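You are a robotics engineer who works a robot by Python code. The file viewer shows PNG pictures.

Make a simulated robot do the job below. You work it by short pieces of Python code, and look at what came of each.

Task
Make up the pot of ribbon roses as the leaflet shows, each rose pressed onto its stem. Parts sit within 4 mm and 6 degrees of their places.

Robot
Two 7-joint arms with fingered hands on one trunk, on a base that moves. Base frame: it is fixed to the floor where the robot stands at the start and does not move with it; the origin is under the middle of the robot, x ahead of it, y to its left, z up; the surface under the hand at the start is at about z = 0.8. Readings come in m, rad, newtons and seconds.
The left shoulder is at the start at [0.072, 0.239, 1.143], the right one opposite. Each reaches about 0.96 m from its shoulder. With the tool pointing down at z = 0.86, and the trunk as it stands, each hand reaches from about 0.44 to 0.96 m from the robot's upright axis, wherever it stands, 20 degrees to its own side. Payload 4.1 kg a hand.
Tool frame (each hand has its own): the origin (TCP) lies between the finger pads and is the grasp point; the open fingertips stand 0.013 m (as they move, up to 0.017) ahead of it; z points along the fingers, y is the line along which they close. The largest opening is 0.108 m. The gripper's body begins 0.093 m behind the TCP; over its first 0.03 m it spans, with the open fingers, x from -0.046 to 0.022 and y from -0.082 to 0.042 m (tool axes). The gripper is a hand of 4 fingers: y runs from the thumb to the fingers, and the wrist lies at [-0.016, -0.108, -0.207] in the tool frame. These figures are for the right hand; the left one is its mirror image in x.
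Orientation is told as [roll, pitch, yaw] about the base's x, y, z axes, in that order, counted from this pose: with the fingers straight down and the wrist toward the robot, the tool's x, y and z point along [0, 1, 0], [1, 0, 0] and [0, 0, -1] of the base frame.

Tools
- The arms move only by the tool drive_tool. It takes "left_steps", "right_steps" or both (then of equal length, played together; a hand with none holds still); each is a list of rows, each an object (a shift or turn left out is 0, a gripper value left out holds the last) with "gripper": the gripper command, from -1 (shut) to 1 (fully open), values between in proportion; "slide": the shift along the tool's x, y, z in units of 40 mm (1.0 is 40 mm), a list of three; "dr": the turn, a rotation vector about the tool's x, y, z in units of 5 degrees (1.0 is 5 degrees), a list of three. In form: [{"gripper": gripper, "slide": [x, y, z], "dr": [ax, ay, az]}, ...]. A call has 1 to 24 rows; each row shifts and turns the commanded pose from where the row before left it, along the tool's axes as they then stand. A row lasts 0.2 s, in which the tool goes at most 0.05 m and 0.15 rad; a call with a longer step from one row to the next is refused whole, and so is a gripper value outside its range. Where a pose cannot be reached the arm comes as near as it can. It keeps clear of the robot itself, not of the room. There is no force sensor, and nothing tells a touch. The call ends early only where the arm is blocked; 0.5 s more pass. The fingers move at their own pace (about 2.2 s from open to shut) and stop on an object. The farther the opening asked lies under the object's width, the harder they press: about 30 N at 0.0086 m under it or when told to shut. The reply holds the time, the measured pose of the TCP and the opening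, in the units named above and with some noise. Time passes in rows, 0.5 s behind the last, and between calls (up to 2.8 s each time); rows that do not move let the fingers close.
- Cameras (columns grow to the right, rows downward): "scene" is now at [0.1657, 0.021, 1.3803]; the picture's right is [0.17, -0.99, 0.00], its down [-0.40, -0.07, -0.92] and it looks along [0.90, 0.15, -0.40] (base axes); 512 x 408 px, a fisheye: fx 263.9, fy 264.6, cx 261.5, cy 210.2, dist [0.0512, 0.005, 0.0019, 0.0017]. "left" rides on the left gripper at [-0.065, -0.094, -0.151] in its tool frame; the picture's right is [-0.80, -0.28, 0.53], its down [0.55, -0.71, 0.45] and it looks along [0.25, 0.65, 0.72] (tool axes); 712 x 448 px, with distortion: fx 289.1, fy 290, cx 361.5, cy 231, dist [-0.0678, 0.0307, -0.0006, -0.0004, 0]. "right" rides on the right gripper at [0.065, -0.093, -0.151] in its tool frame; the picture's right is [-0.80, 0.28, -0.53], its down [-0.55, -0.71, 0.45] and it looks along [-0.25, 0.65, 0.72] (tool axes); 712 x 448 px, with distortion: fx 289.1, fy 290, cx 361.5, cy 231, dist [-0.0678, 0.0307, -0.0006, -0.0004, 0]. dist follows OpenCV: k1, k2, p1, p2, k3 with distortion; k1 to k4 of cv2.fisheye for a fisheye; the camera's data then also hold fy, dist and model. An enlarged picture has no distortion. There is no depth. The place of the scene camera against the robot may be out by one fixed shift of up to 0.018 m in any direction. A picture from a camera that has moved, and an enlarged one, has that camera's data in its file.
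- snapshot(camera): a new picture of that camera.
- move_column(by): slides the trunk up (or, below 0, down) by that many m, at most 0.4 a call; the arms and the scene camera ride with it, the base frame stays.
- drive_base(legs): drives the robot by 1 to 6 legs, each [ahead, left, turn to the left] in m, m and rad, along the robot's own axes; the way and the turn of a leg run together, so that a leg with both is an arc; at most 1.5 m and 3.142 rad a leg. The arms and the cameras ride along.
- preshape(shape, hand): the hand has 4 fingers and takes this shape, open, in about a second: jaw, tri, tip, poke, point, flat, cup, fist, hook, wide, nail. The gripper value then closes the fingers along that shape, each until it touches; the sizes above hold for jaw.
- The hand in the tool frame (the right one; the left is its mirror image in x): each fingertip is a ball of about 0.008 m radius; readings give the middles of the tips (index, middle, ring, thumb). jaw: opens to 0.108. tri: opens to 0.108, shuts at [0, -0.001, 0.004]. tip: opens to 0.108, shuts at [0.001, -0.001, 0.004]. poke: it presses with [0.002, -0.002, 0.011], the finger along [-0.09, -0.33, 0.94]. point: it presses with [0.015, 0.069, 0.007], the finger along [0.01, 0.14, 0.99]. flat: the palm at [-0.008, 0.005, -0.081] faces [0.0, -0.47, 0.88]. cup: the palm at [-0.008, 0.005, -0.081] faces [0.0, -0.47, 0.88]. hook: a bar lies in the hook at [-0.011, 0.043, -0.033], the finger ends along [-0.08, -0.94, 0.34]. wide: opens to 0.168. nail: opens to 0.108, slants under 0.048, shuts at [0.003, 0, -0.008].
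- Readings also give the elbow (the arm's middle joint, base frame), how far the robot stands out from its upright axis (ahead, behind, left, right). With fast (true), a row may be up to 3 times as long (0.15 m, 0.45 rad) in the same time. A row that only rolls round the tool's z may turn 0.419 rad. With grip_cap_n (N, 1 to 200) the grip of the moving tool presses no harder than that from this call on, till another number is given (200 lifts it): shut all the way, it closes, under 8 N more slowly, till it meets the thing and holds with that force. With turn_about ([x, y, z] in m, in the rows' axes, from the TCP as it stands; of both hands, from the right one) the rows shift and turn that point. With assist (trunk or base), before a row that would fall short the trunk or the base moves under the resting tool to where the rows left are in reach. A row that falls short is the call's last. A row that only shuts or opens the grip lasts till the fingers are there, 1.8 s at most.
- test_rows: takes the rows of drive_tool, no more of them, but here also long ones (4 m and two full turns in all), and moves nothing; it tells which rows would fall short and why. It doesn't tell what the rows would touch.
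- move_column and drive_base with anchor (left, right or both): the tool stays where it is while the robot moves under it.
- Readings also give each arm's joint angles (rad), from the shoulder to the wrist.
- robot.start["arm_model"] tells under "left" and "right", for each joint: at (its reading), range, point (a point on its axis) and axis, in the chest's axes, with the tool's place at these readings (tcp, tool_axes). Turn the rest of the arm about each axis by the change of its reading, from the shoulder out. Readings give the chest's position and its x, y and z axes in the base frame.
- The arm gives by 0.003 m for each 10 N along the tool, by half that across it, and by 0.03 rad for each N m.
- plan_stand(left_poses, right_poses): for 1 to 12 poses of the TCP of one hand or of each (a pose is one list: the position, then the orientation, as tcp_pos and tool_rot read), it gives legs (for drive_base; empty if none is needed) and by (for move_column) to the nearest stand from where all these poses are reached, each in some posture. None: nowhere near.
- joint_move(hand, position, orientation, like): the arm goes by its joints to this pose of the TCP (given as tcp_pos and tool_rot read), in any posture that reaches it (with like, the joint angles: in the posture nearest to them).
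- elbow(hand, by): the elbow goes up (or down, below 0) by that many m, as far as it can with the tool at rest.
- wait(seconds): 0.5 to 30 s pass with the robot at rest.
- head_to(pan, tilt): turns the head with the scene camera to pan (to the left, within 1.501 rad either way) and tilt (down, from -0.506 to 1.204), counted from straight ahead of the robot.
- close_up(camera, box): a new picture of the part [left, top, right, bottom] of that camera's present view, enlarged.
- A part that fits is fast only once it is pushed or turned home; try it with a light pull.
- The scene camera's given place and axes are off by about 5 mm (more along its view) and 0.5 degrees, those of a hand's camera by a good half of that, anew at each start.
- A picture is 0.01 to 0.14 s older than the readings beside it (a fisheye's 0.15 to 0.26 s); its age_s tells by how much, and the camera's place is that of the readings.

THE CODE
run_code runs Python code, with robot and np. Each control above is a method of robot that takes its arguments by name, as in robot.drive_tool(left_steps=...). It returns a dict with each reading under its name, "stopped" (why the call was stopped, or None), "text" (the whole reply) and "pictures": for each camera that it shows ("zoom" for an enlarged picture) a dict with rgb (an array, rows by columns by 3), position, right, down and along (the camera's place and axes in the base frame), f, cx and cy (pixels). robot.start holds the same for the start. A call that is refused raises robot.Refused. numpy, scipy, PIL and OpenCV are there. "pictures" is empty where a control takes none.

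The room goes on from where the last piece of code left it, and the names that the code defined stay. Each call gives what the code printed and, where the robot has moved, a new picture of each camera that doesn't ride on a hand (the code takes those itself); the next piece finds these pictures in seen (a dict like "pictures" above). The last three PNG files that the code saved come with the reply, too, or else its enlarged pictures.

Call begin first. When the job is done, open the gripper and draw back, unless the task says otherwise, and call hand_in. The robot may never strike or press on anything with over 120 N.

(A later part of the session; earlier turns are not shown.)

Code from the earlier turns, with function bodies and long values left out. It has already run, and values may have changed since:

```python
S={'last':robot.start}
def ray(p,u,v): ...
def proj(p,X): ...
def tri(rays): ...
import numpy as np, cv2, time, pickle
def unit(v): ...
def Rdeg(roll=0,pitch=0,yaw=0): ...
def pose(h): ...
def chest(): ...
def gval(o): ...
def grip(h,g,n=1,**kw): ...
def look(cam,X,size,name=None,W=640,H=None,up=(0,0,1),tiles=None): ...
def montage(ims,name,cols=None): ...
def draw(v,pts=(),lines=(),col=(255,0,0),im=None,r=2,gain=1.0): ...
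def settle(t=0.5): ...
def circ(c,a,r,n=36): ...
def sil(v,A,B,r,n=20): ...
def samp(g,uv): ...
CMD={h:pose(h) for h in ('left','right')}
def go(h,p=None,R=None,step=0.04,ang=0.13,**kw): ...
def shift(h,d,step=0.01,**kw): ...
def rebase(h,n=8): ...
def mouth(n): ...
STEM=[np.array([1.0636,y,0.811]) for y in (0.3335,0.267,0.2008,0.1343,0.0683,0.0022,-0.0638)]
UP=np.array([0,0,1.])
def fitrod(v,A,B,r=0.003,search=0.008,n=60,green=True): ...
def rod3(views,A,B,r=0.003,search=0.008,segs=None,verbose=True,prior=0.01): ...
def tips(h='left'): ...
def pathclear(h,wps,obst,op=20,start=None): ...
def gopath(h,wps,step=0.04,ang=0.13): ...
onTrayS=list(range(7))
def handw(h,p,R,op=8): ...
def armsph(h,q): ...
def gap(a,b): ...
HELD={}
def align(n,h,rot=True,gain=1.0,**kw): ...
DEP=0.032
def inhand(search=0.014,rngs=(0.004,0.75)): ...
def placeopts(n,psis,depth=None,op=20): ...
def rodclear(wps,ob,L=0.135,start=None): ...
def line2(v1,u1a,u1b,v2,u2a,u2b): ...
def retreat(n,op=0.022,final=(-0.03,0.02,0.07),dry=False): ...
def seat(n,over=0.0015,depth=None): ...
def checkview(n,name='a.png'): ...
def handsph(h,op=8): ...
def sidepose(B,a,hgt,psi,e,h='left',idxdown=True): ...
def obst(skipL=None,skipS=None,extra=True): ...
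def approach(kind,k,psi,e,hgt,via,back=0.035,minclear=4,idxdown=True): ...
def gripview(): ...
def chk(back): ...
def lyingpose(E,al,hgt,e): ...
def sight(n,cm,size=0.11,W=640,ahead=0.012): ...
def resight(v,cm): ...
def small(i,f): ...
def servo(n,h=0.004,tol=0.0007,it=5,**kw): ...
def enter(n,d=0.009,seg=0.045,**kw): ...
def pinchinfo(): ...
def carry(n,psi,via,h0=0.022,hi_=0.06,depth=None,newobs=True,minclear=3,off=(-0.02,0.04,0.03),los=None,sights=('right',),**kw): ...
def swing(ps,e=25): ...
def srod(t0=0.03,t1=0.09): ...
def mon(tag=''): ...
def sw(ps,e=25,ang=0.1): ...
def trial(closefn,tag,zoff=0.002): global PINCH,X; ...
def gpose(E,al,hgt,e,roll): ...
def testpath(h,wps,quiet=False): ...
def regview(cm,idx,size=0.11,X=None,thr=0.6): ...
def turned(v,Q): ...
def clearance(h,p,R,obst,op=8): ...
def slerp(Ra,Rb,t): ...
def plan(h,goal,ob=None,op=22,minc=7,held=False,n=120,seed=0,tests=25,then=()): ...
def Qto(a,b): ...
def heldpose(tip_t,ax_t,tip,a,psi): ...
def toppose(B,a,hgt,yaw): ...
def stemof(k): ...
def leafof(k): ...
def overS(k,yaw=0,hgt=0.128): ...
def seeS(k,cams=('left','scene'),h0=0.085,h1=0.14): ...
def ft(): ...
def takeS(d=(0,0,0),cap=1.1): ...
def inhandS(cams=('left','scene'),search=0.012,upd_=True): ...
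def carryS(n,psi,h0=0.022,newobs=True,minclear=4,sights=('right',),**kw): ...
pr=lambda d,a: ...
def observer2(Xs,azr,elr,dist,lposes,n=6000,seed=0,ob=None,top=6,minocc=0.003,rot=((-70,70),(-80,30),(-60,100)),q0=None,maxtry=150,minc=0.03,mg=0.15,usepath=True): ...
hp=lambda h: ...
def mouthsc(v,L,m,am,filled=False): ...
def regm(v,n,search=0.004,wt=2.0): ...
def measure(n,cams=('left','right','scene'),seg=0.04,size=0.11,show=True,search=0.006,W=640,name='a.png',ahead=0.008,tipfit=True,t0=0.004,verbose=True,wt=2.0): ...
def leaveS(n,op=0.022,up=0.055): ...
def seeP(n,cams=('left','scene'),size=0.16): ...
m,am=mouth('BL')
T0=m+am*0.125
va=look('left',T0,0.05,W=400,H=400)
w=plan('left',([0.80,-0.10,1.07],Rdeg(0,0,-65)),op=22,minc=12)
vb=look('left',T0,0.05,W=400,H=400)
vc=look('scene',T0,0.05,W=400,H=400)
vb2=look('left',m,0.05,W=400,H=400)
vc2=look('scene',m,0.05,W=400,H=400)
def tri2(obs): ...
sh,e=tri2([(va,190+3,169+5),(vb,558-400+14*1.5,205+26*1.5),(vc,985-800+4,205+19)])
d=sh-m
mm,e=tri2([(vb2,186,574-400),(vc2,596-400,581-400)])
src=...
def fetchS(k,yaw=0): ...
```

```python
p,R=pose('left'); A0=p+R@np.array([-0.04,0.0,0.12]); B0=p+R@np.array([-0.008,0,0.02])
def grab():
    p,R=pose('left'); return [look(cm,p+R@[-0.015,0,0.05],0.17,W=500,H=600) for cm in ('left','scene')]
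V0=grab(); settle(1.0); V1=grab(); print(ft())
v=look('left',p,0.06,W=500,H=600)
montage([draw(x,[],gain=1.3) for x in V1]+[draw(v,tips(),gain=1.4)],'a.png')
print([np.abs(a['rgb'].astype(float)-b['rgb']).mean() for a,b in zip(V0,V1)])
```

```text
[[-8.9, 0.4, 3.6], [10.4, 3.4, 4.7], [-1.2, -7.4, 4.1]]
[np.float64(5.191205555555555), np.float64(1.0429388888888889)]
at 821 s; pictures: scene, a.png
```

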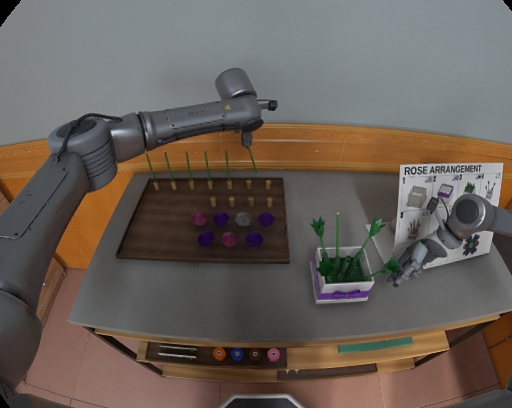

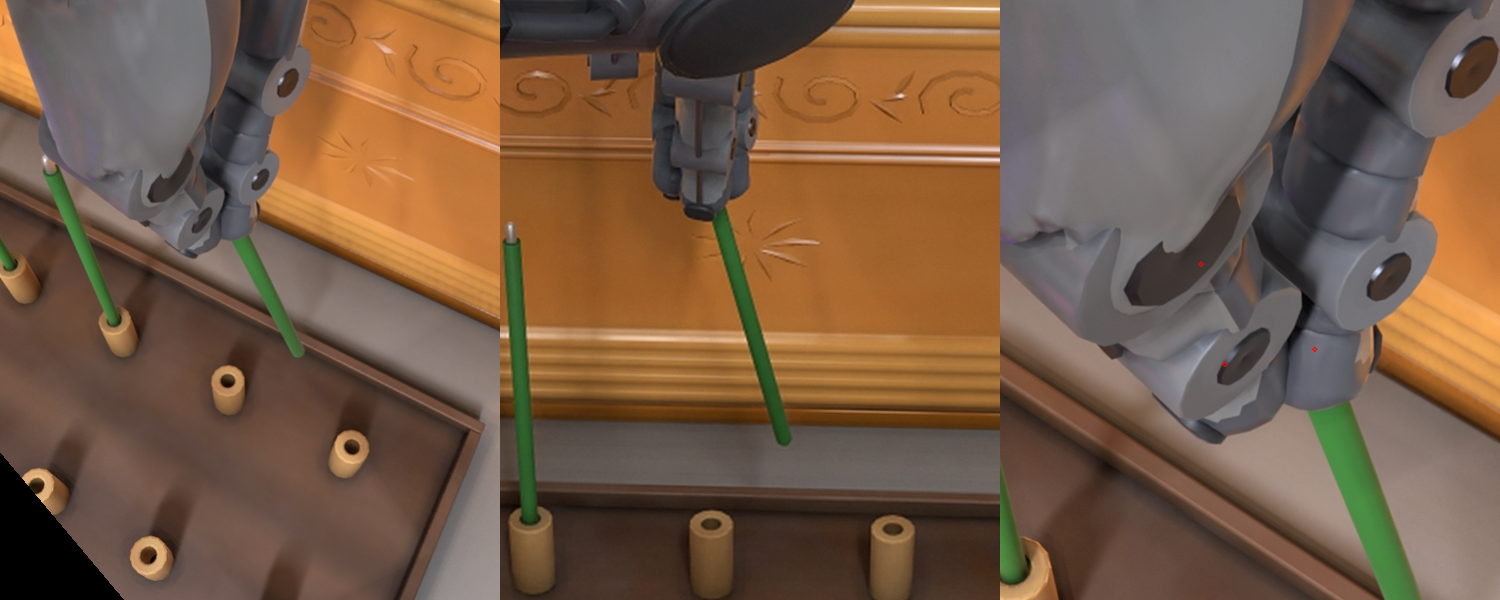

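```python
vl,vs=V1
tp,e=tri2([(vl,299,355),(vs,786-500,443)]); print(tp,e)
def plane(v,a,b):
    o,d1=ray(v,*a); o,d2=ray(v,*b); n=unit(np.cross(d1,d2)); return n,n@o
n1,_=plane(vl,(243,240),(298,352)); n2,_=plane(vs,(722-500,222),(785-500,440)); ax=unit(np.cross(n1,n2)); ax*=np.sign(ax[2]); print(ax)
p,R=pose('left'); HELD.update(tip=R.T@(tp-p),ax=R.T@ax); print(HELD['tip'],HELD['ax'])
ims=inhandS(search=0.006); montage(ims,'a.png')
t,a=HELD['tip'],HELD['ax']; print('at z=4mm',(t+a*(0.004-t[2])/a[2])*1000,'top',(t+a*0.157)*1000,'tilt',np.degrees(np.arccos(-a[2])))
```

```text
[ 1.0816 -0.0277  0.8631] [0.8, 0.8]
[-0.1235  0.2087  0.9702]
[-0.0286  0.0206  0.1266] [ 0.2106 -0.1245 -0.9696]
   left score 1.09 off 0.4 0.1
   scene score 1.40 off 2.3 1.4
   tip [(-5.1, 0.56), (-1.5, 0.88)]
in hand tip [-26.3  22.4 128.8] axis [ 0.2   -0.129 -0.971] turned 0.7 [[-8.9, 0.4, 3.6], [10.4, 3.4, 4.7], [-1.2, -7.4, 4.1]]
at z=4mm [-0.5843  5.8312  4.    ] top [  5.1349   2.1406 -23.7204] tilt 13.79560881096176
at 824 s; pictures: a.png
```

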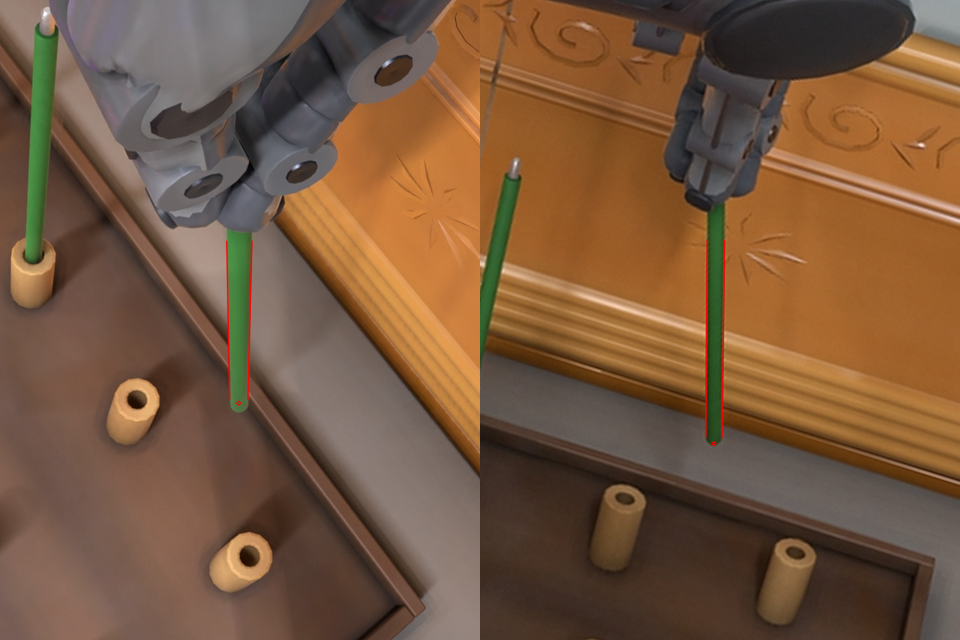

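```python
print('  ',end=''); 
for n in ['L','FL','BR','FR','R','C']: placeopts(n,list(range(-110,41,10)))
go('left',CMD['left'][0]+[-0.03,-0.01,0.03],step=0.008); print(ft())
ims=inhandS(search=0.008); montage(ims,'a.png')
```

```text
L   19  23  25  22  18  13   9   5   3   3   3   3   3   4   4   3
  -110-100 -90 -80 -70 -60 -50 -40 -30 -20 -10   0  10  20  30  40
FL   -5  -9  -9 -10 -10  -7  -5  -1   3   7  11  10   7   5   2   .
   -110-100 -90 -80 -70 -60 -50 -40 -30 -20 -10   0  10  20  30  40
BR   -8  -8 -10  -7  -9  -9 -10 -10  -7  -5  -1   3   7  11  11   .
   -110-100 -90 -80 -70 -60 -50 -40 -30 -20 -10   0  10  20  30  40
FR   -7  -8  -7 -11  -9  -9  -8  -4   0   4   8  11  10   6   1  -2
   -110-100 -90 -80 -70 -60 -50 -40 -30 -20 -10   0  10  20  30  40
R    7  11  15  15  12   9   6   3   3   3   4   3   3   .   .   .
  -110-100 -90 -80 -70 -60 -50 -40 -30 -20 -10   0  10  20  30  40
C   35  38  42  46  44  41  39  37  36  33  30  27  25  24  24  26
  -110-100 -90 -80 -70 -60 -50 -40 -30 -20 -10   0  10  20  30  40
[[-9.2, 1.7, 4.2], [10.4, 3.4, 4.7], [-1.2, -7.4, 4.1]]
   left score 1.09 off 2.6 1.5
   scene score 1.43 off -0.0 0.5
   tip [(-7.0, 0.0), (5.5, 0.59)]
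in hand tip [-26.   17.8 123.8] axis [ 0.21  -0.105 -0.972] turned 1.5 [[-9.2, 1.7, 4.2], [10.4, 3.4, 4.7], [-1.2, -7.4, 4.1]]
at 829 s; pictures: scene, a.png
```

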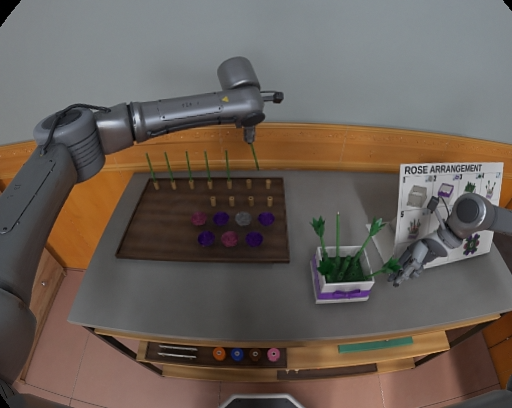

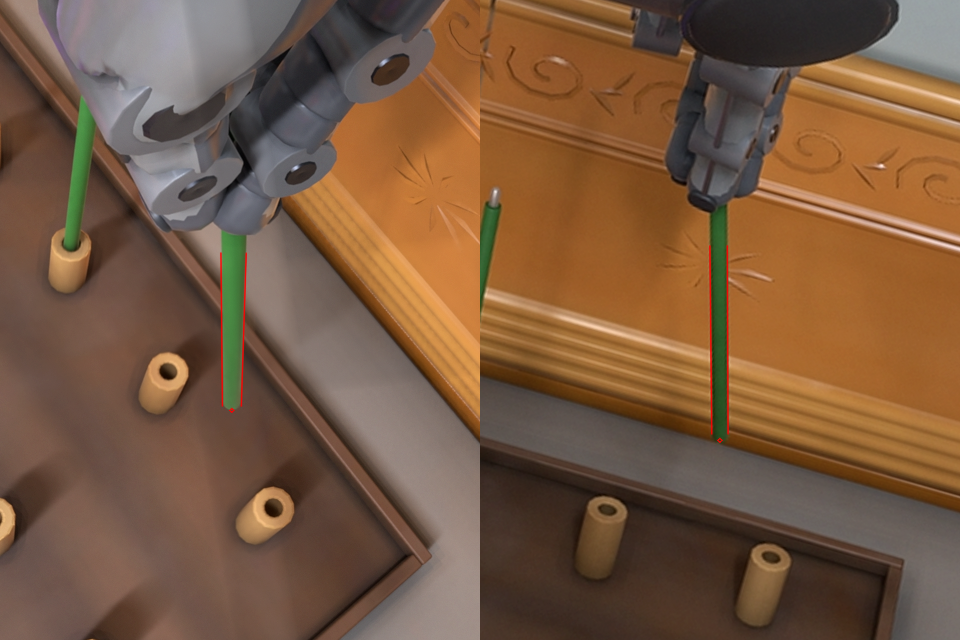

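```python
HELD['tip']=np.array([-0.026,0.019,0.126])
go('left',[1.0,-0.04,1.11],step=0.015)
carryS('L',-80,newobs=False,sights=())
V=measure('L',search=0.011)
```

```text
clear hand [77, 45, 21] part [35, 17]
Traceback (most recent call last):
  File "code156", line 3, in <module>
    carryS('L',-80,newobs=False,sights=())
    ~~~~~~^^^^^^^^^^^^^^^^^^^^^^^^^^^^^^^^
ValueError: max() iterable argument is empty
at 833 s; pictures: scene
```

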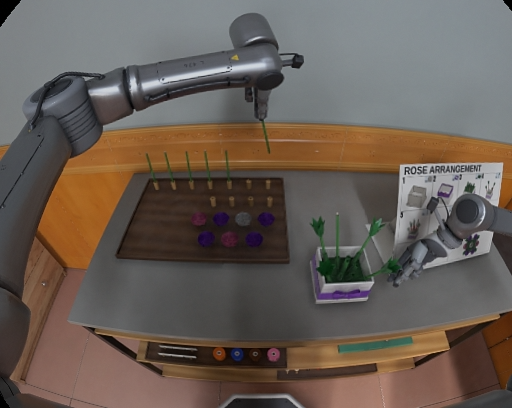

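```python
src='''
def carryS(n,psi,h0=0.022,minclear=4,h2=0.135):
    m,am=mouth(n); hp=lambda h:heldpose(HELD['tip'],HELD['ax'],m+am*h,am,psi)
    pre,fin,hi,hi2=hp(h0),hp(-DEP),hp(0.06),hp(h2); ob=obst()
    c=pathclear('left',[hi,pre,fin],ob,12,start=hi2); c2=rodclear([hi,pre],ob,start=hi2); print('clear hand',c,'part',c2)
    if min(c+c2)<minclear: raise RuntimeError('too close')
    g=gap(np.concatenate([handw('left',*x) for x in (fin,hi,hi2)]),np.concatenate([handw('right',*CMD['right']),armsph('right',np.array(S['last']['right_joint angles']))])); print('to the right hand %.0f'%(g*1e3))
    if g<0.02: raise RuntimeError('right hand')
    w=plan('left',hi2,ob,op=12,minc=14,held=True,then=[hi,pre,fin])
    gopath('left',w,step=0.022,ang=0.08); rebase('left',1); print(ft()); gopath('left',[hi,pre],step=0.02); rebase('left',1); go('left',*pre); print(ft())
'''
open('lib15.py','a').write(src); exec(src)
carryS('L',-80)
V=measure('L',search=0.011)
```

```text
clear hand [77, 45, 21] part [35, 17]
to the right hand 151
plan 1 [108]
[[-7.9, 0.2, 4.7], [10.4, 3.4, 4.7], [-1.2, -7.4, 4.1]]
[[-7.9, 0.2, 4.7], [10.4, 3.4, 4.7], [-1.2, -7.4, 4.1]]
   ['left 1.13 [-2.1 -1.2]', 'right 1.29 [0.4 0.2]', 'scene 0.97 [-0.3 -2.4]']
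   left score 0.80 off 3.2 1.9
   right score 1.13 off 1.5 2.1
   scene score 1.02 off 5.6 3.7
   tip [(-5.0, 0.72), (-5.0, 0.45), (-4.9, 0.38)]
tip above mouth 17.8 mm, sideways [-1.2  6.6 -1.9] |7.02| tilt 2.3
at 845 s; pictures: scene, a.png
```

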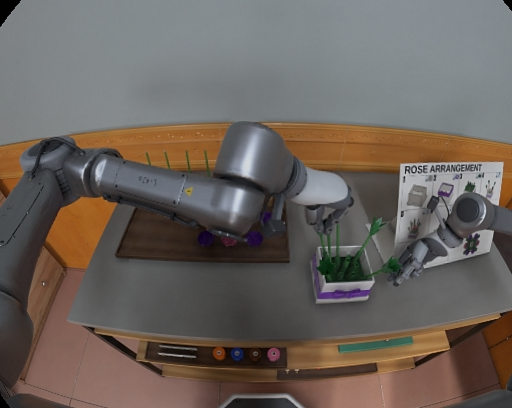

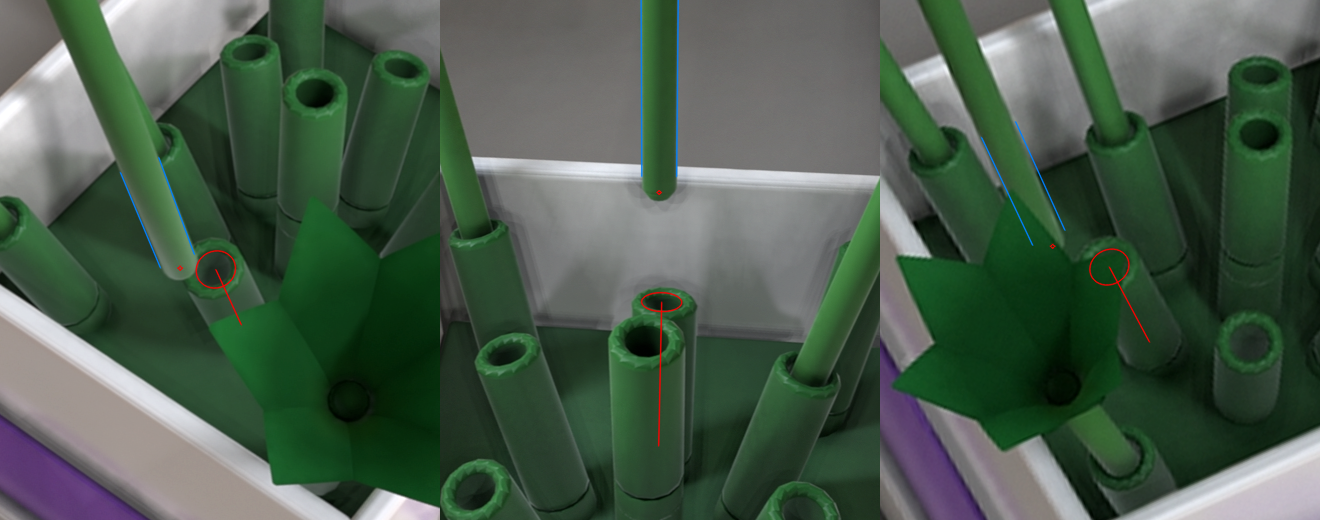

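```python
align('L',0.014); V=measure('L',wt=4); print(ft())
```

```text
['left 0.92 [-1.4 -2.2]', 'right 1.30 [0.4 0.3]', 'scene 0.88 [-0.3 -2.6]']
   left score 0.76 off 3.6 3.3
   right score 1.10 off 3.1 2.0
   scene score 0.91 off 5.8 5.1
   tip [(-0.9, 0.85), (-1.4, 0.94), (1.4, 0.54)]
tip above mouth 12.4 mm, sideways [-3.8  4.6 -1.3] |6.05| tilt 2.2 
[[-8.5, 0.1, 2.6], [10.4, 3.4, 4.7], [-1.2, -7.4, 4.1]]
at 852 s; pictures: scene, a.png
```

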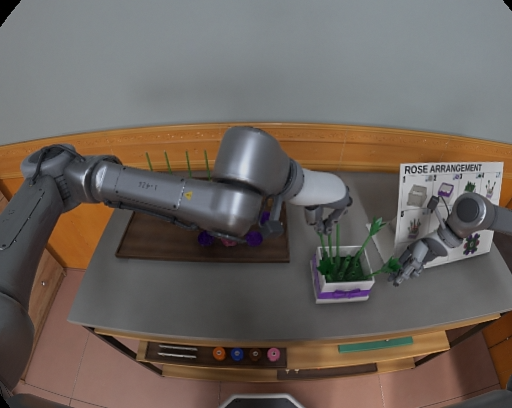

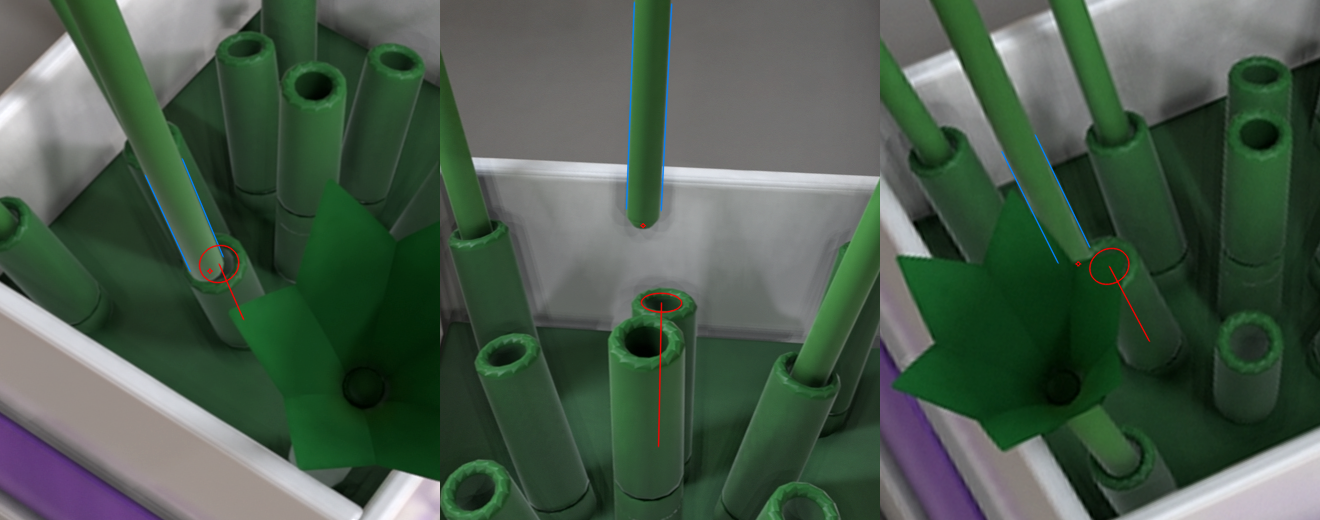

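```python
n='L'; kw=dict(cams=('left','right'),wt=3,verbose=False,show=False)
t0=S['last']['time']; measure(n,search=0.009,**kw); ok=False
for i,h in enumerate([0.009,0.005,0.004,0.004,0.004,0.004,0.004]):
    if HELD['ang']>9 or np.linalg.norm(HELD['lat'])>0.012: print('odd'); break
    align(n,h,rot=HELD['ang']>2,gain=1 if i<2 else 0.85); measure(n,search=0.005,tipfit=(i<1),t0=0.006,**kw); print(S['last']['time'],ft())
    if i>0 and np.linalg.norm(HELD['lat'])<0.0008 and HELD['ang']<3: ok=True; break
ims=list(HELD['ims'])
if ok:
    enter(n,cams=('left','right'),show=False); ims+=HELD['ims']; print(ft())
montage(ims,'a.png')
```

```text
tip above mouth 12.2 mm, sideways [-3.8  4.7 -1.4] |6.16| tilt 2.2 ['left 0.94 [-1.6 -2.2]', 'right 1.30 [0.4 0.2]']
tip above mouth 8.4 mm, sideways [-0.4  1.6 -0.5] |1.68| tilt 0.9 ['left 0.99 [-0.7 -2.3]', 'right 1.30 [0.4 0.2]']
857.7 [[-9.0, 0.0, 3.8], [10.4, 3.4, 4.7], [-1.2, -7.4, 4.1]]
tip above mouth 6.2 mm, sideways [ 0.5  0.9 -0.3] |1.02| tilt 1.6 ['left 0.95 [-1.5 -2.5]', 'right 1.29 [0.4 0.2]']
861.0 [[-9.0, 0.0, 3.8], [10.4, 3.4, 4.7], [-1.2, -7.4, 4.1]]
tip above mouth 5.1 mm, sideways [ 1.8  1.2 -0.3] |2.17| tilt 2.1 ['left 0.92 [-1.3 -2.7]', 'right 1.25 [0.3 0.3]']
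864.3 [[-9.1, 1.2, 3.6], [10.4, 3.4, 4.7], [-1.2, -7.4, 4.1]]
tip above mouth 3.4 mm, sideways [-0.8  3.1 -0.9] |3.28| tilt 1.2 ['left 0.67 [-1.9 -0.8]', 'right 1.32 [0.4 0.2]']
868.2 [[-9.1, 1.2, 3.6], [10.4, 3.4, 4.7], [-1.2, -7.4, 4.1]]
tip above mouth 2.9 mm, sideways [ 0.4  0.4 -0.1] |0.58| tilt 1.2 ['left 0.74 [-1.6 -2. ]', 'right 1.25 [0.4 0.2]']
872.7 [[-9.1, 1.2, 3.6], [10.4, 3.4, 4.7], [-1.2, -7.4, 4.1]]
lag [ 0.   1.3 -0.8]
tip above mouth -8.4 mm, sideways [ 0.3  0.9 -0.3] |0.97| tilt 1.8 ['left 0.60 [-0.1 -2. ]', 'right 1.15 [0.1 0.3]']
[[-9.1, 1.2, 3.6], [10.4, 3.4, 4.7], [-1.2, -7.4, 4.1]]
at 881 s; pictures: scene, a.png
```

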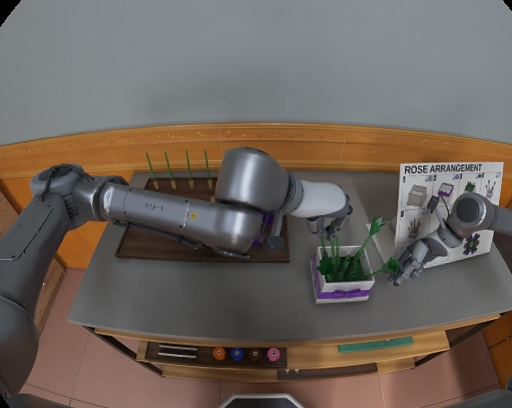

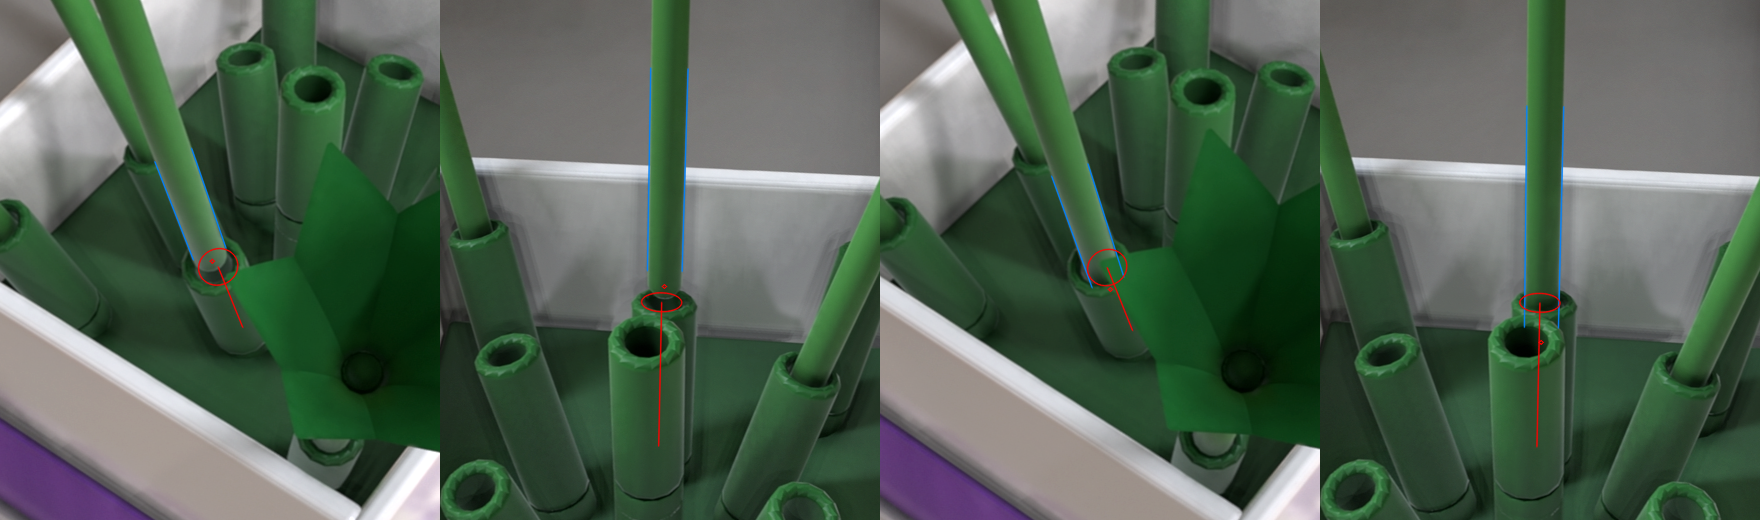

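```python
seat('L',over=-0.001)
m,am=mouth('L')
def gv(): 
    p,R=pose('left'); return draw(look('left',p+R@[0,0,0.005],0.07,W=440,H=520),tips(),gain=1.4)
def rv_(): return draw(look('right',m+am*0.02,0.11,W=440,H=520),[],[[m,m+am*0.06]],gain=1.3)
i0,r0=gv(),rv_()
grip('left',gval(0.005),n=2); print(ft()); i1,r1=gv(),rv_()
montage([i0,r0,i1,r1],'a.png')
```

```text
lag [ 1.   1.3 -1.6] [[-0.0091, 0.0012, 0.0036], [0.0104, 0.0034, 0.0047], [0.0274, -0.008, -0.0609], [-0.0012, -0.0074, 0.0041]]
[[-9.1, 11.1, 4.5], [10.5, 10.0, 3.8], [-0.5, -10.4, 3.9]]
at 887 s; pictures: scene, a.png
```

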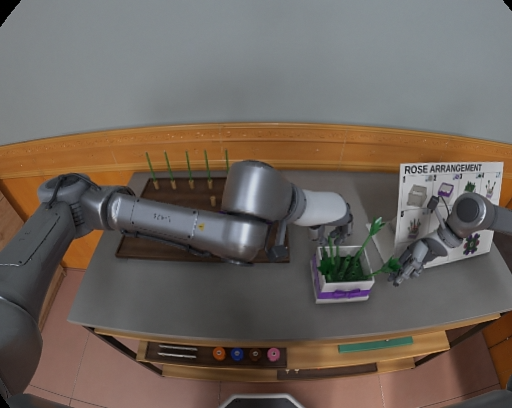

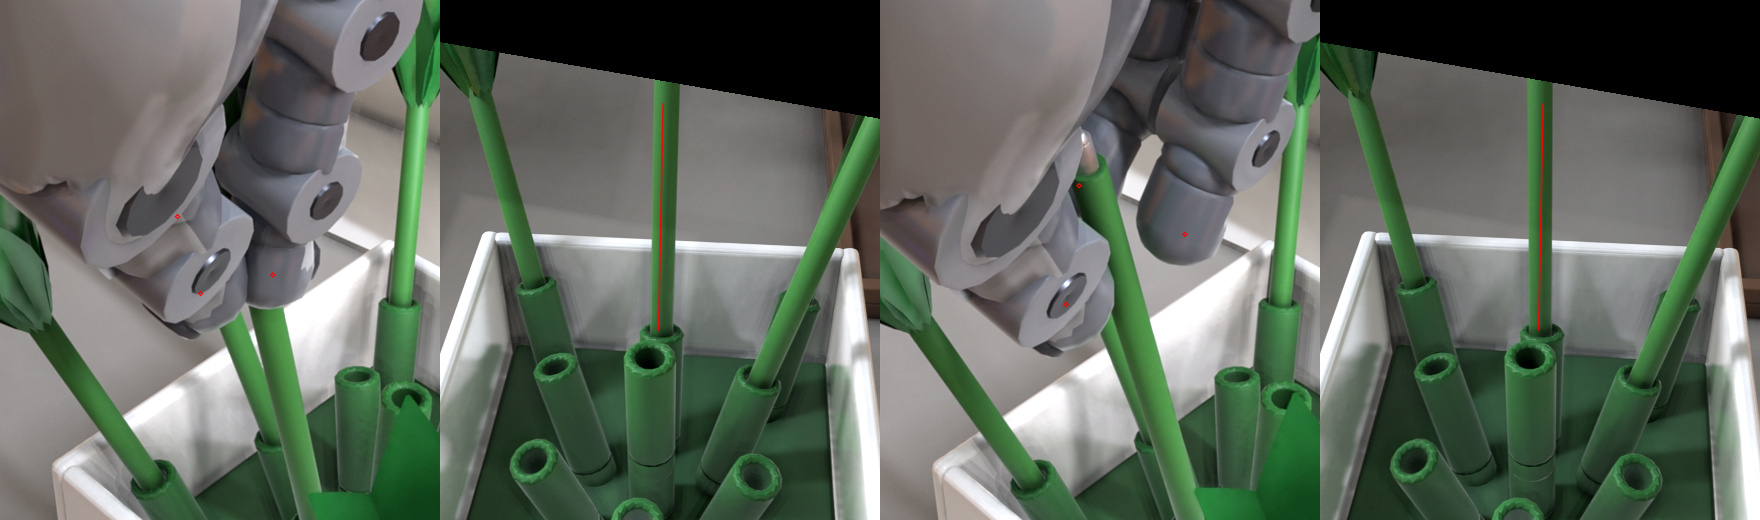

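```python
src='''
def shoulder(v,A,ax,search=0.012):
    """A near the shoulder, on the axis; where the green ends at the rod's two edges"""
    s=unit(np.cross(ax,A-v['position'])); L=np.log(cv2.GaussianBlur(v['rgb'].astype(np.float32),(0,0),0.7)+8); G=np.clip((L[...,1]-np.maximum(L[...,0],L[...,2]))/0.3,0,1)
    t=np.arange(-search-0.004,search+0.004,0.0001); g=np.mean([samp(G,proj(v,A+t[:,None]*ax+s*o)) for o in (-0.0024,0.0024)],0)
    k=35; c=np.cumsum(np.r_[0,g]); i=np.arange(k+5,len(t)-k-5); q=(c[i]-c[i-k])/k-(c[i+k]-c[i])/k; j=i[q.argmax()]
    los=unit(A-v['position']); cs=abs(los@ax); corr=0.0018*cs/np.sqrt(1-cs**2)
    return A+ax*(t[j]-corr),float(q.max())
TOP={}
def stemtop(n,V,search=0.012,verbose=True,guess=None):
    m,am=mouth(n); sh,ax=guess or TOP.get(n) or (m+am*0.1175+unit(np.r_[am[:2],0]+1e-9)*(0.005 if n!='C' else 0),am)
    A1,B1=rod3(V,sh-ax*0.05,sh-ax*0.008,search=search,verbose=verbose,prior=0.004); ax=unit(B1+(B1-A1)*0-m) ; sh=B1+ax*0.008
    T=[shoulder(v,sh,ax) for v in V]; w=np.array([q**3*np.linalg.norm(np.cross(ax,v['along']))**2+1e-6 for (t,q),v in zip(T,V)])
    if verbose: print('   shoulder',[(round(float((t-sh)@ax*1000),1),round(q,2)) for t,q in T])
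    sh=(np.array([t for t,q in T])*w[:,None]).sum(0)/w.sum(); d=sh-m
    print(n,'shoulder',(sh*1000).round(1),'above mouth %.1f'%(np.linalg.norm(d)*1000),'sideways',((d-(d@am)*am)*1000).round(1),'lean %.1f'%np.degrees(np.arccos(ax@am)))
    TOP[n]=(sh,ax)
    return [draw(v,[sh+ax*0.0075],[circ(sh,ax,0.003)]+list(sil(v,sh-ax*0.04,sh-ax*0.005,0.003,2)),gain=1.3) for v in V]
def lookS(n,cm,size=0.09):
    m,am=mouth(n); return look(cm,m+am*0.1,size,W=420,H=520,up=am)
'''
open('lib15.py','a').write(src); exec(src)
im=leaveS('L',up=0.06); va=lookS('L','left')
w=plan('left',([0.76,-0.06,1.10],Rdeg(0,0,-110)),op=22,minc=12); gopath('left',w,step=0.03); rebase('left',1)
vb=lookS('L','left'); vc=lookS('L','scene')
montage(stemtop('L',[va,vb,vc]),'a.png')
```

```text
clear [24, 26]
[[-8.6, 18.6, 3.9], [9.8, 19.5, 3.5], [1.4, -19.4, 2.8]]
plan 1 [34]
   left score 1.23 off -0.2 1.8
   left score 0.48 off 2.8 2.9
   scene score 1.42 off -1.7 0.6
   shoulder [(0.9, 0.47), (-0.6, 0.77), (-0.7, 0.87)]
L shoulder [ 703.2 -172.   990.6] above mouth 118.5 sideways [ 3.2  5.4 -1.6] lean 3.1
at 892 s; pictures: scene, a.png
```

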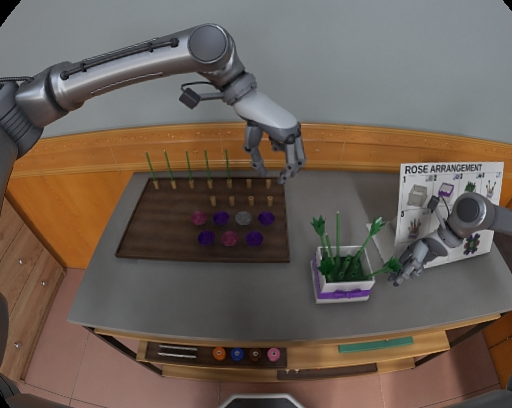

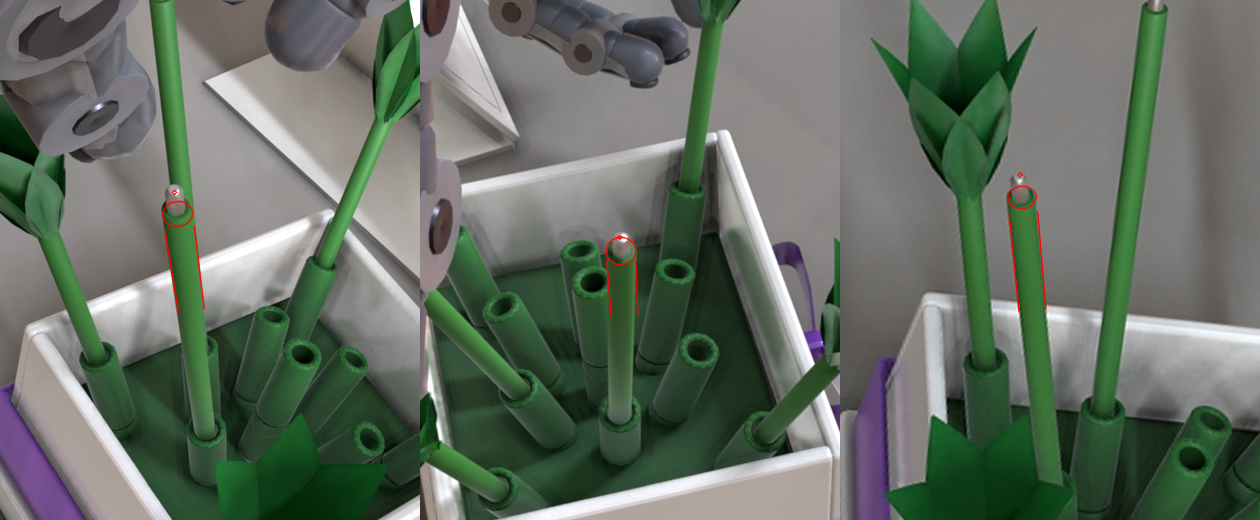

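```python
src='''
def whereS(B,search=0.011):
    v=look('left',B+UP*0.125,0.09,W=450,H=540); a_,b_,q,s=fitrod(v,B+UP*0.085,B+UP*0.14,search=search); ax=unit(b_-a_)
    sh,q2=shoulder(v,b_+ax*0.0095,ax,0.012); o=v['position']; d=sh-o; X=o+d*(B[2]+0.1495-o[2])/d[2]
    G=B+(X-B)*0.128/0.1495; p,R=pose('left'); g=R.T@(G-p)
    print('   stem at grip height, tool mm',(g*1000).round(1),'scores %.2f %.2f'%(q,q2))
    return G,X,min(q/0.8,q2/0.4)>1,draw(v,tips(),[circ(X,UP,0.003),circ(B+UP*0.1495,UP,0.005)],gain=1.3)
def downS(want=(0.0008,0.002),first=True):
    pg,Rg=HELD['pg'],HELD['Rg']; B=HELD['B']
    if first:
        G,X,ok,im=whereS(B)
        if not ok or np.linalg.norm((X-B)[:2])>0.012: montage([im],'a.png'); raise RuntimeError('look first')
        pg=pg+np.r_[(X-B)[:2]*0.8,0]
        go('left',pg+UP*0.04,Rg,step=0.015); go('left',pg+UP*0.012,Rg,step=0.012); rebase('left',3); go('left',pg,Rg,step=0.006)
    for i in range(4):
        G,X,ok,im=whereS(B); p,R=pose('left'); d=G-(p+R@np.r_[want,0]); d[2]=0
        if not ok: montage([im],'a.png'); raise RuntimeError('look first')
        if np.linalg.norm(d)<0.0009 or i==3: break
        shift('left',d*0.8)
    HELD['ax0']=unit(X-B)
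    return im
def closeS(cap=1.1):
    B=HELD['B']; r=grip('left',-1,n=3,grip_cap_n=cap); f0=ft(); print('closed',f0)
    p,R=pose('left'); HELD.update(tip=R.T@(B-p),ax=R.T@UP)
    shift('left',[0,0,0.012],step=0.004); f1=ft(); t=S['last']['time']; print('lifted 12',f1)
    p,R=pose('left'); a1=look('left',p+R@[0,0,0.03],0.13,W=450,H=540); A=p+R@HELD['tip']
    a_,b_,q,s=fitrod(a1,A+UP*0.03,A+UP*0.095,search=0.01); tl=np.degrees((b_-a_)@s/0.065); print('tilt seen %.1f (%.2f)'%(tl,q),'time',S['last']['time']-t)
    good=abs(f1[0][1]-f1[1][1])<2.2 and np.abs(np.array(f0)-f1).max()<1.6
    return good,draw(a1,tips(),[[A,A+UP*0.15]],gain=1.3)
def regripS():
    shift('left',[0,0,-0.011],step=0.004); grip('left',gval(0.005),n=2); grip('left',gval(0.022),n=2); shift('left',[0,0,-0.001])
def outS():
    shift('left',[0,0,0.036],step=0.008); print('lifted 48',ft()); onTrayS.remove(HELD['k']); return inhandS()
'''
open('lib15.py','a').write(src); exec(src)
overS(4); i0=downS(); good,i1=closeS(); print(good); montage([i0,i1],'a.png')
```

```text
plan 1 [22]
   stem at grip height, tool mm [-3.1 -0.2 59.4] scores 1.18 0.93
   stem at grip height, tool mm [0.4 3.5 4. ] scores 1.26 0.95
   stem at grip height, tool mm [-1.   0.2  3.7] scores 1.27 0.93
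   stem at grip height, tool mm [1.4 2.  3.6] scores 1.26 0.95
closed [[-9.5, 3.7, 4.9], [9.1, 3.1, 4.1], [-1.0, -8.9, 3.6]]
lifted 12 [[-9.5, 3.7, 4.9], [9.1, 3.1, 4.1], [-1.0, -8.9, 3.6]]
tilt seen -0.8 (1.14) time 0.0
True
at 904 s; pictures: scene, a.png
```

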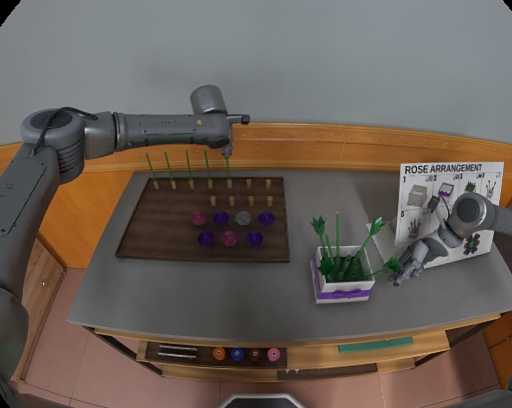

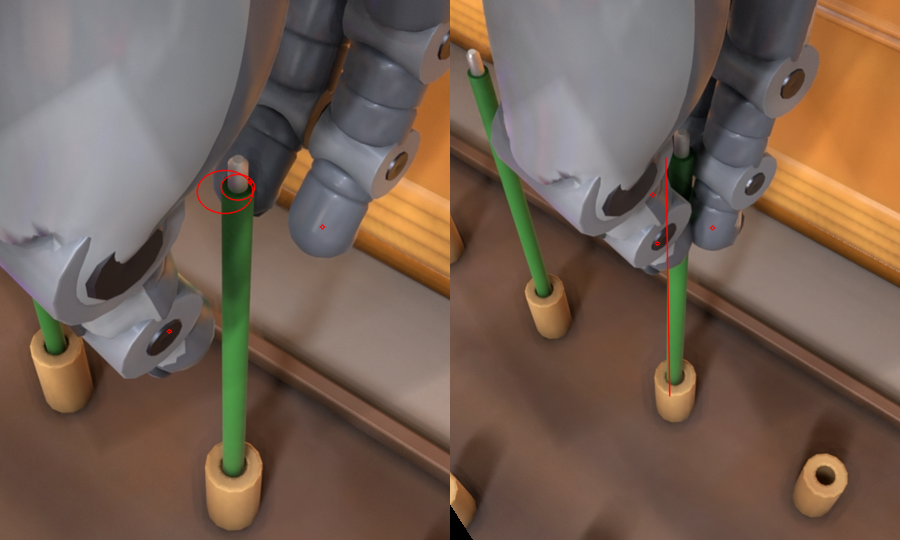

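```python
ims=outS(); montage(ims,'c.png')
placeopts('FL',list(range(-30,31,5)))
if np.degrees(np.arccos(-HELD['ax'][2]))>6: raise RuntimeError('tilted')
HELD['tip'][2]=0.132
go('left',CMD['left'][0]+[-0.06,-0.03,0.11],step=0.02)
carryS('FL',0)
V=measure('FL',search=0.009)
```

```text
lifted 48 [[-9.5, 3.7, 4.9], [9.1, 3.1, 4.1], [-1.0, -8.9, 3.6]]
   left score 1.11 off 1.0 -1.6
   scene score 1.39 off -0.5 -1.9
   tip [(-2.5, 0.68), (0.6, 0.66)]
in hand tip [  2.1  -4.5 131.5] axis [-0.015  0.046 -0.999] turned 2.2 [[-9.5, 3.7, 4.9], [9.1, 3.1, 4.1], [-1.0, -8.9, 3.6]]
FL    1   3   6   8  10  12   .   .   .   .   .   .   .
    -30 -25 -20 -15 -10  -5   0   5  10  15  20  25  30
clear hand [75, 39, 10] part [19, 16]
to the right hand 114
plan 2 [105, 127]
[[-9.5, 3.7, 4.9], [9.1, 3.1, 4.1], [-1.0, -8.9, 3.6]]
[[-9.5, 3.7, 4.9], [9.1, 3.1, 4.1], [-1.0, -8.9, 3.6]]
   ['left 1.11 [ 1.4 -2.1]', 'right 1.33 [0.4 0.1]', 'scene 0.33 [-2.7 -1. ]']
   left score 0.82 off 0.5 0.5
   right score 1.07 off 5.5 4.5
   scene score 0.31 off 4.1 9.1
   tip [(-3.0, 0.55), (-2.0, 0.55), (-5.0, 0.0)]
tip above mouth 21.2 mm, sideways [-3.9 -1.7 -0.7] |4.31| tilt 3.1
at 914 s; pictures: scene, c.png, a.png
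```

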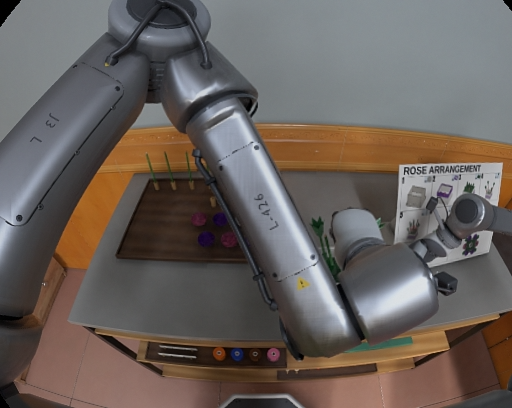

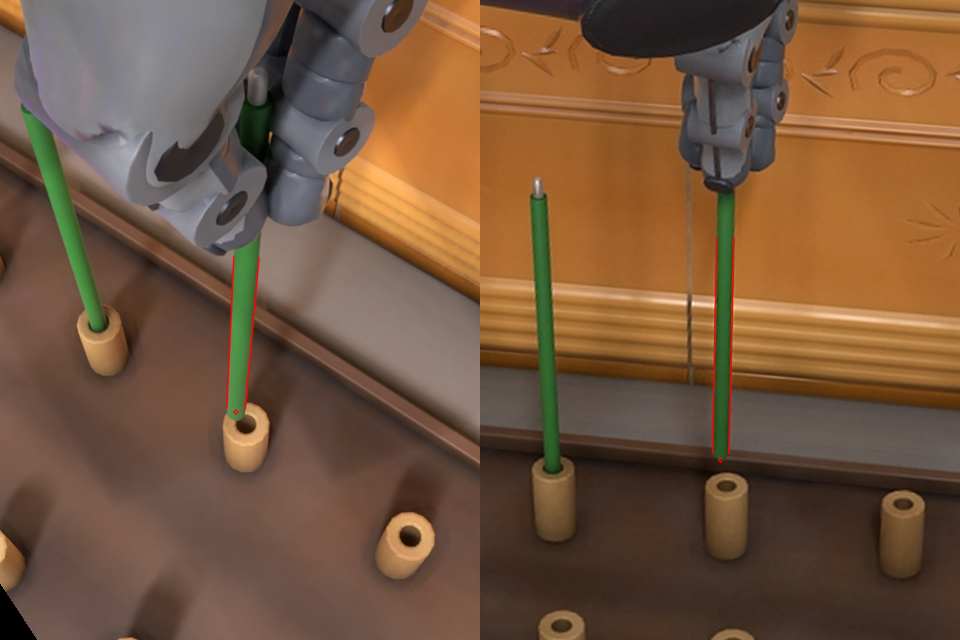

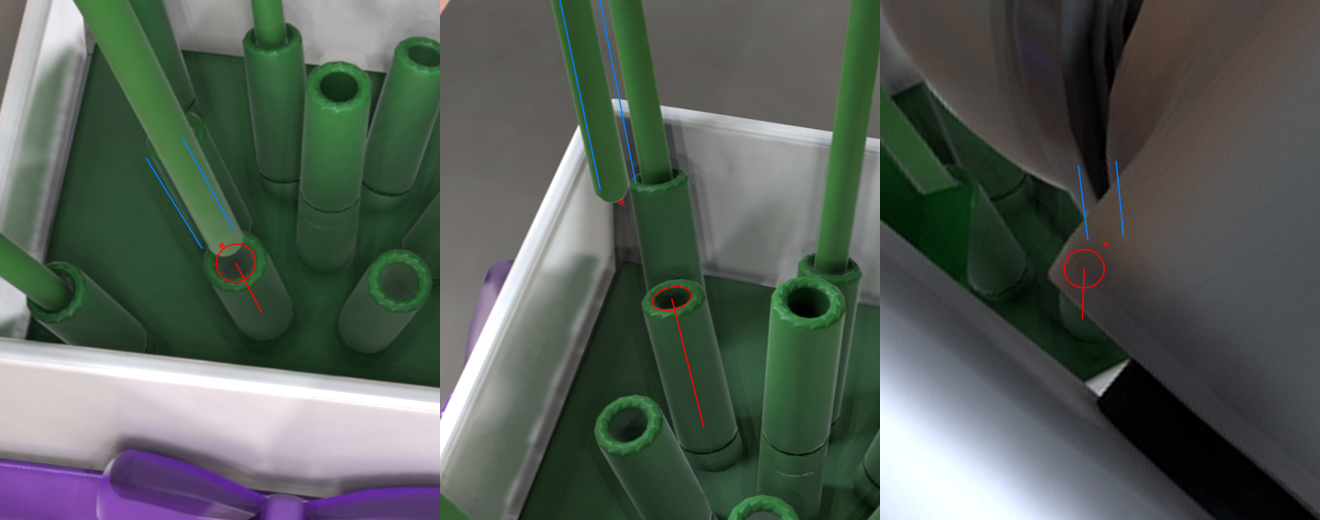

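```python
LR=('left','right'); n='FL'
HELD['tip'][2]=0.132; V=measure(n,cams=LR,search=0.005); i0=list(HELD['ims'])
align(n,0.013); V=measure(n,cams=LR,search=0.004); montage(i0+HELD['ims'],'a.png'); print(ft())
```

```text
['left 1.11 [ 1.4 -2.1]', 'right 1.33 [0.4 0.1]']
   left score 0.87 off -1.1 -1.9
   right score 1.07 off 0.8 1.3
   tip [(-1.0, 0.91), (-1.2, 0.71)]
tip above mouth 22.1 mm, sideways [-4.2 -3.  -0.6] |5.23| tilt 1.8 
   ['left 1.16 [ 0.9 -2.6]', 'right 1.33 [0.5 0.1]']
   left score 0.82 off 0.1 0.1
   right score 0.95 off -1.5 -1.9
   tip [(2.4, 0.9), (1.2, 0.65)]
tip above mouth 11.8 mm, sideways [-0.3  0.1 -0.1] |0.31| tilt 0.7 
[[-9.5, 3.7, 4.9], [9.1, 3.1, 4.1], [-1.0, -8.9, 3.6]]
at 916 s; pictures: scene, a.png
```

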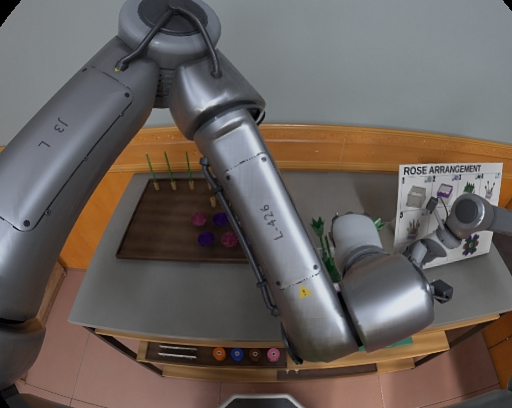

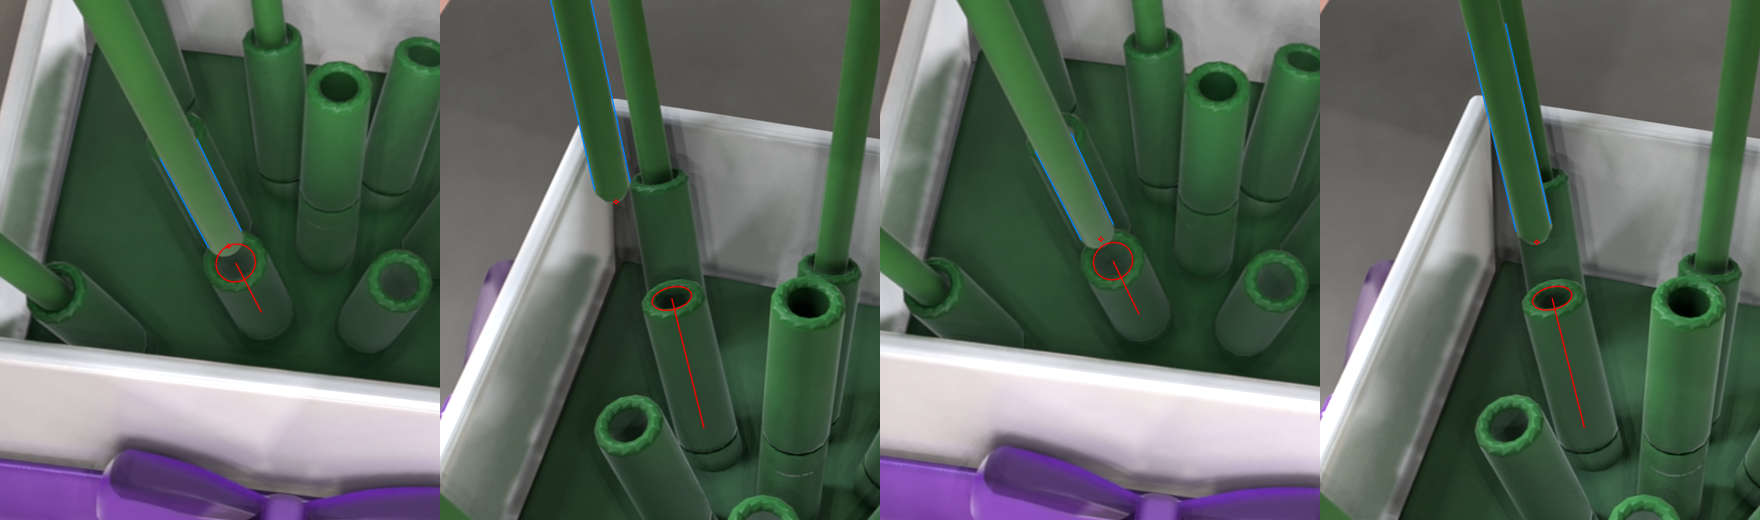

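```python
ok=servo(n,h=0.005,tol=0.0007,cams=LR,show=False); ims=list(HELD['ims'])
if ok: enter(n,cams=LR,show=False); ims+=HELD['ims']
montage(ims,'a.png'); print(ok,ft())
```

```text
tip above mouth 5.9 mm, sideways [ 0.2  1.2 -0.1] |1.18| tilt 0.5 ['left 1.07 [ 1.2 -2. ]', 'right 1.31 [0.5 0.1]']
tip above mouth 5.2 mm, sideways [-0.5 -0.6 -0. ] |0.75| tilt 1.0 ['left 0.96 [-0.9 -1.6]', 'right 1.31 [0.4 0.1]']
tip above mouth 5.1 mm, sideways [-0.6 -0.6 -0.1] |0.85| tilt 1.0 ['left 0.97 [-0.8 -1.6]', 'right 1.31 [0.4 0.1]']
tip above mouth 4.6 mm, sideways [ 0.2 -0.1  0.1] |0.28| tilt 0.7 ['left 1.03 [ 0.3 -1.5]', 'right 1.31 [0.4 0.1]']
lag [ 1.6 -0.1  0.2]
tip above mouth -8.7 mm, sideways [1.1 0.3 0.2] |1.21| tilt 0.4 ['left 0.94 [ 0.6 -3.1]', 'right 1.13 [-0.3  0.1]']
True [[-9.5, 3.7, 4.9], [9.1, 3.1, 4.1], [-1.0, -8.9, 3.6]]
at 920 s; pictures: scene, a.png
```

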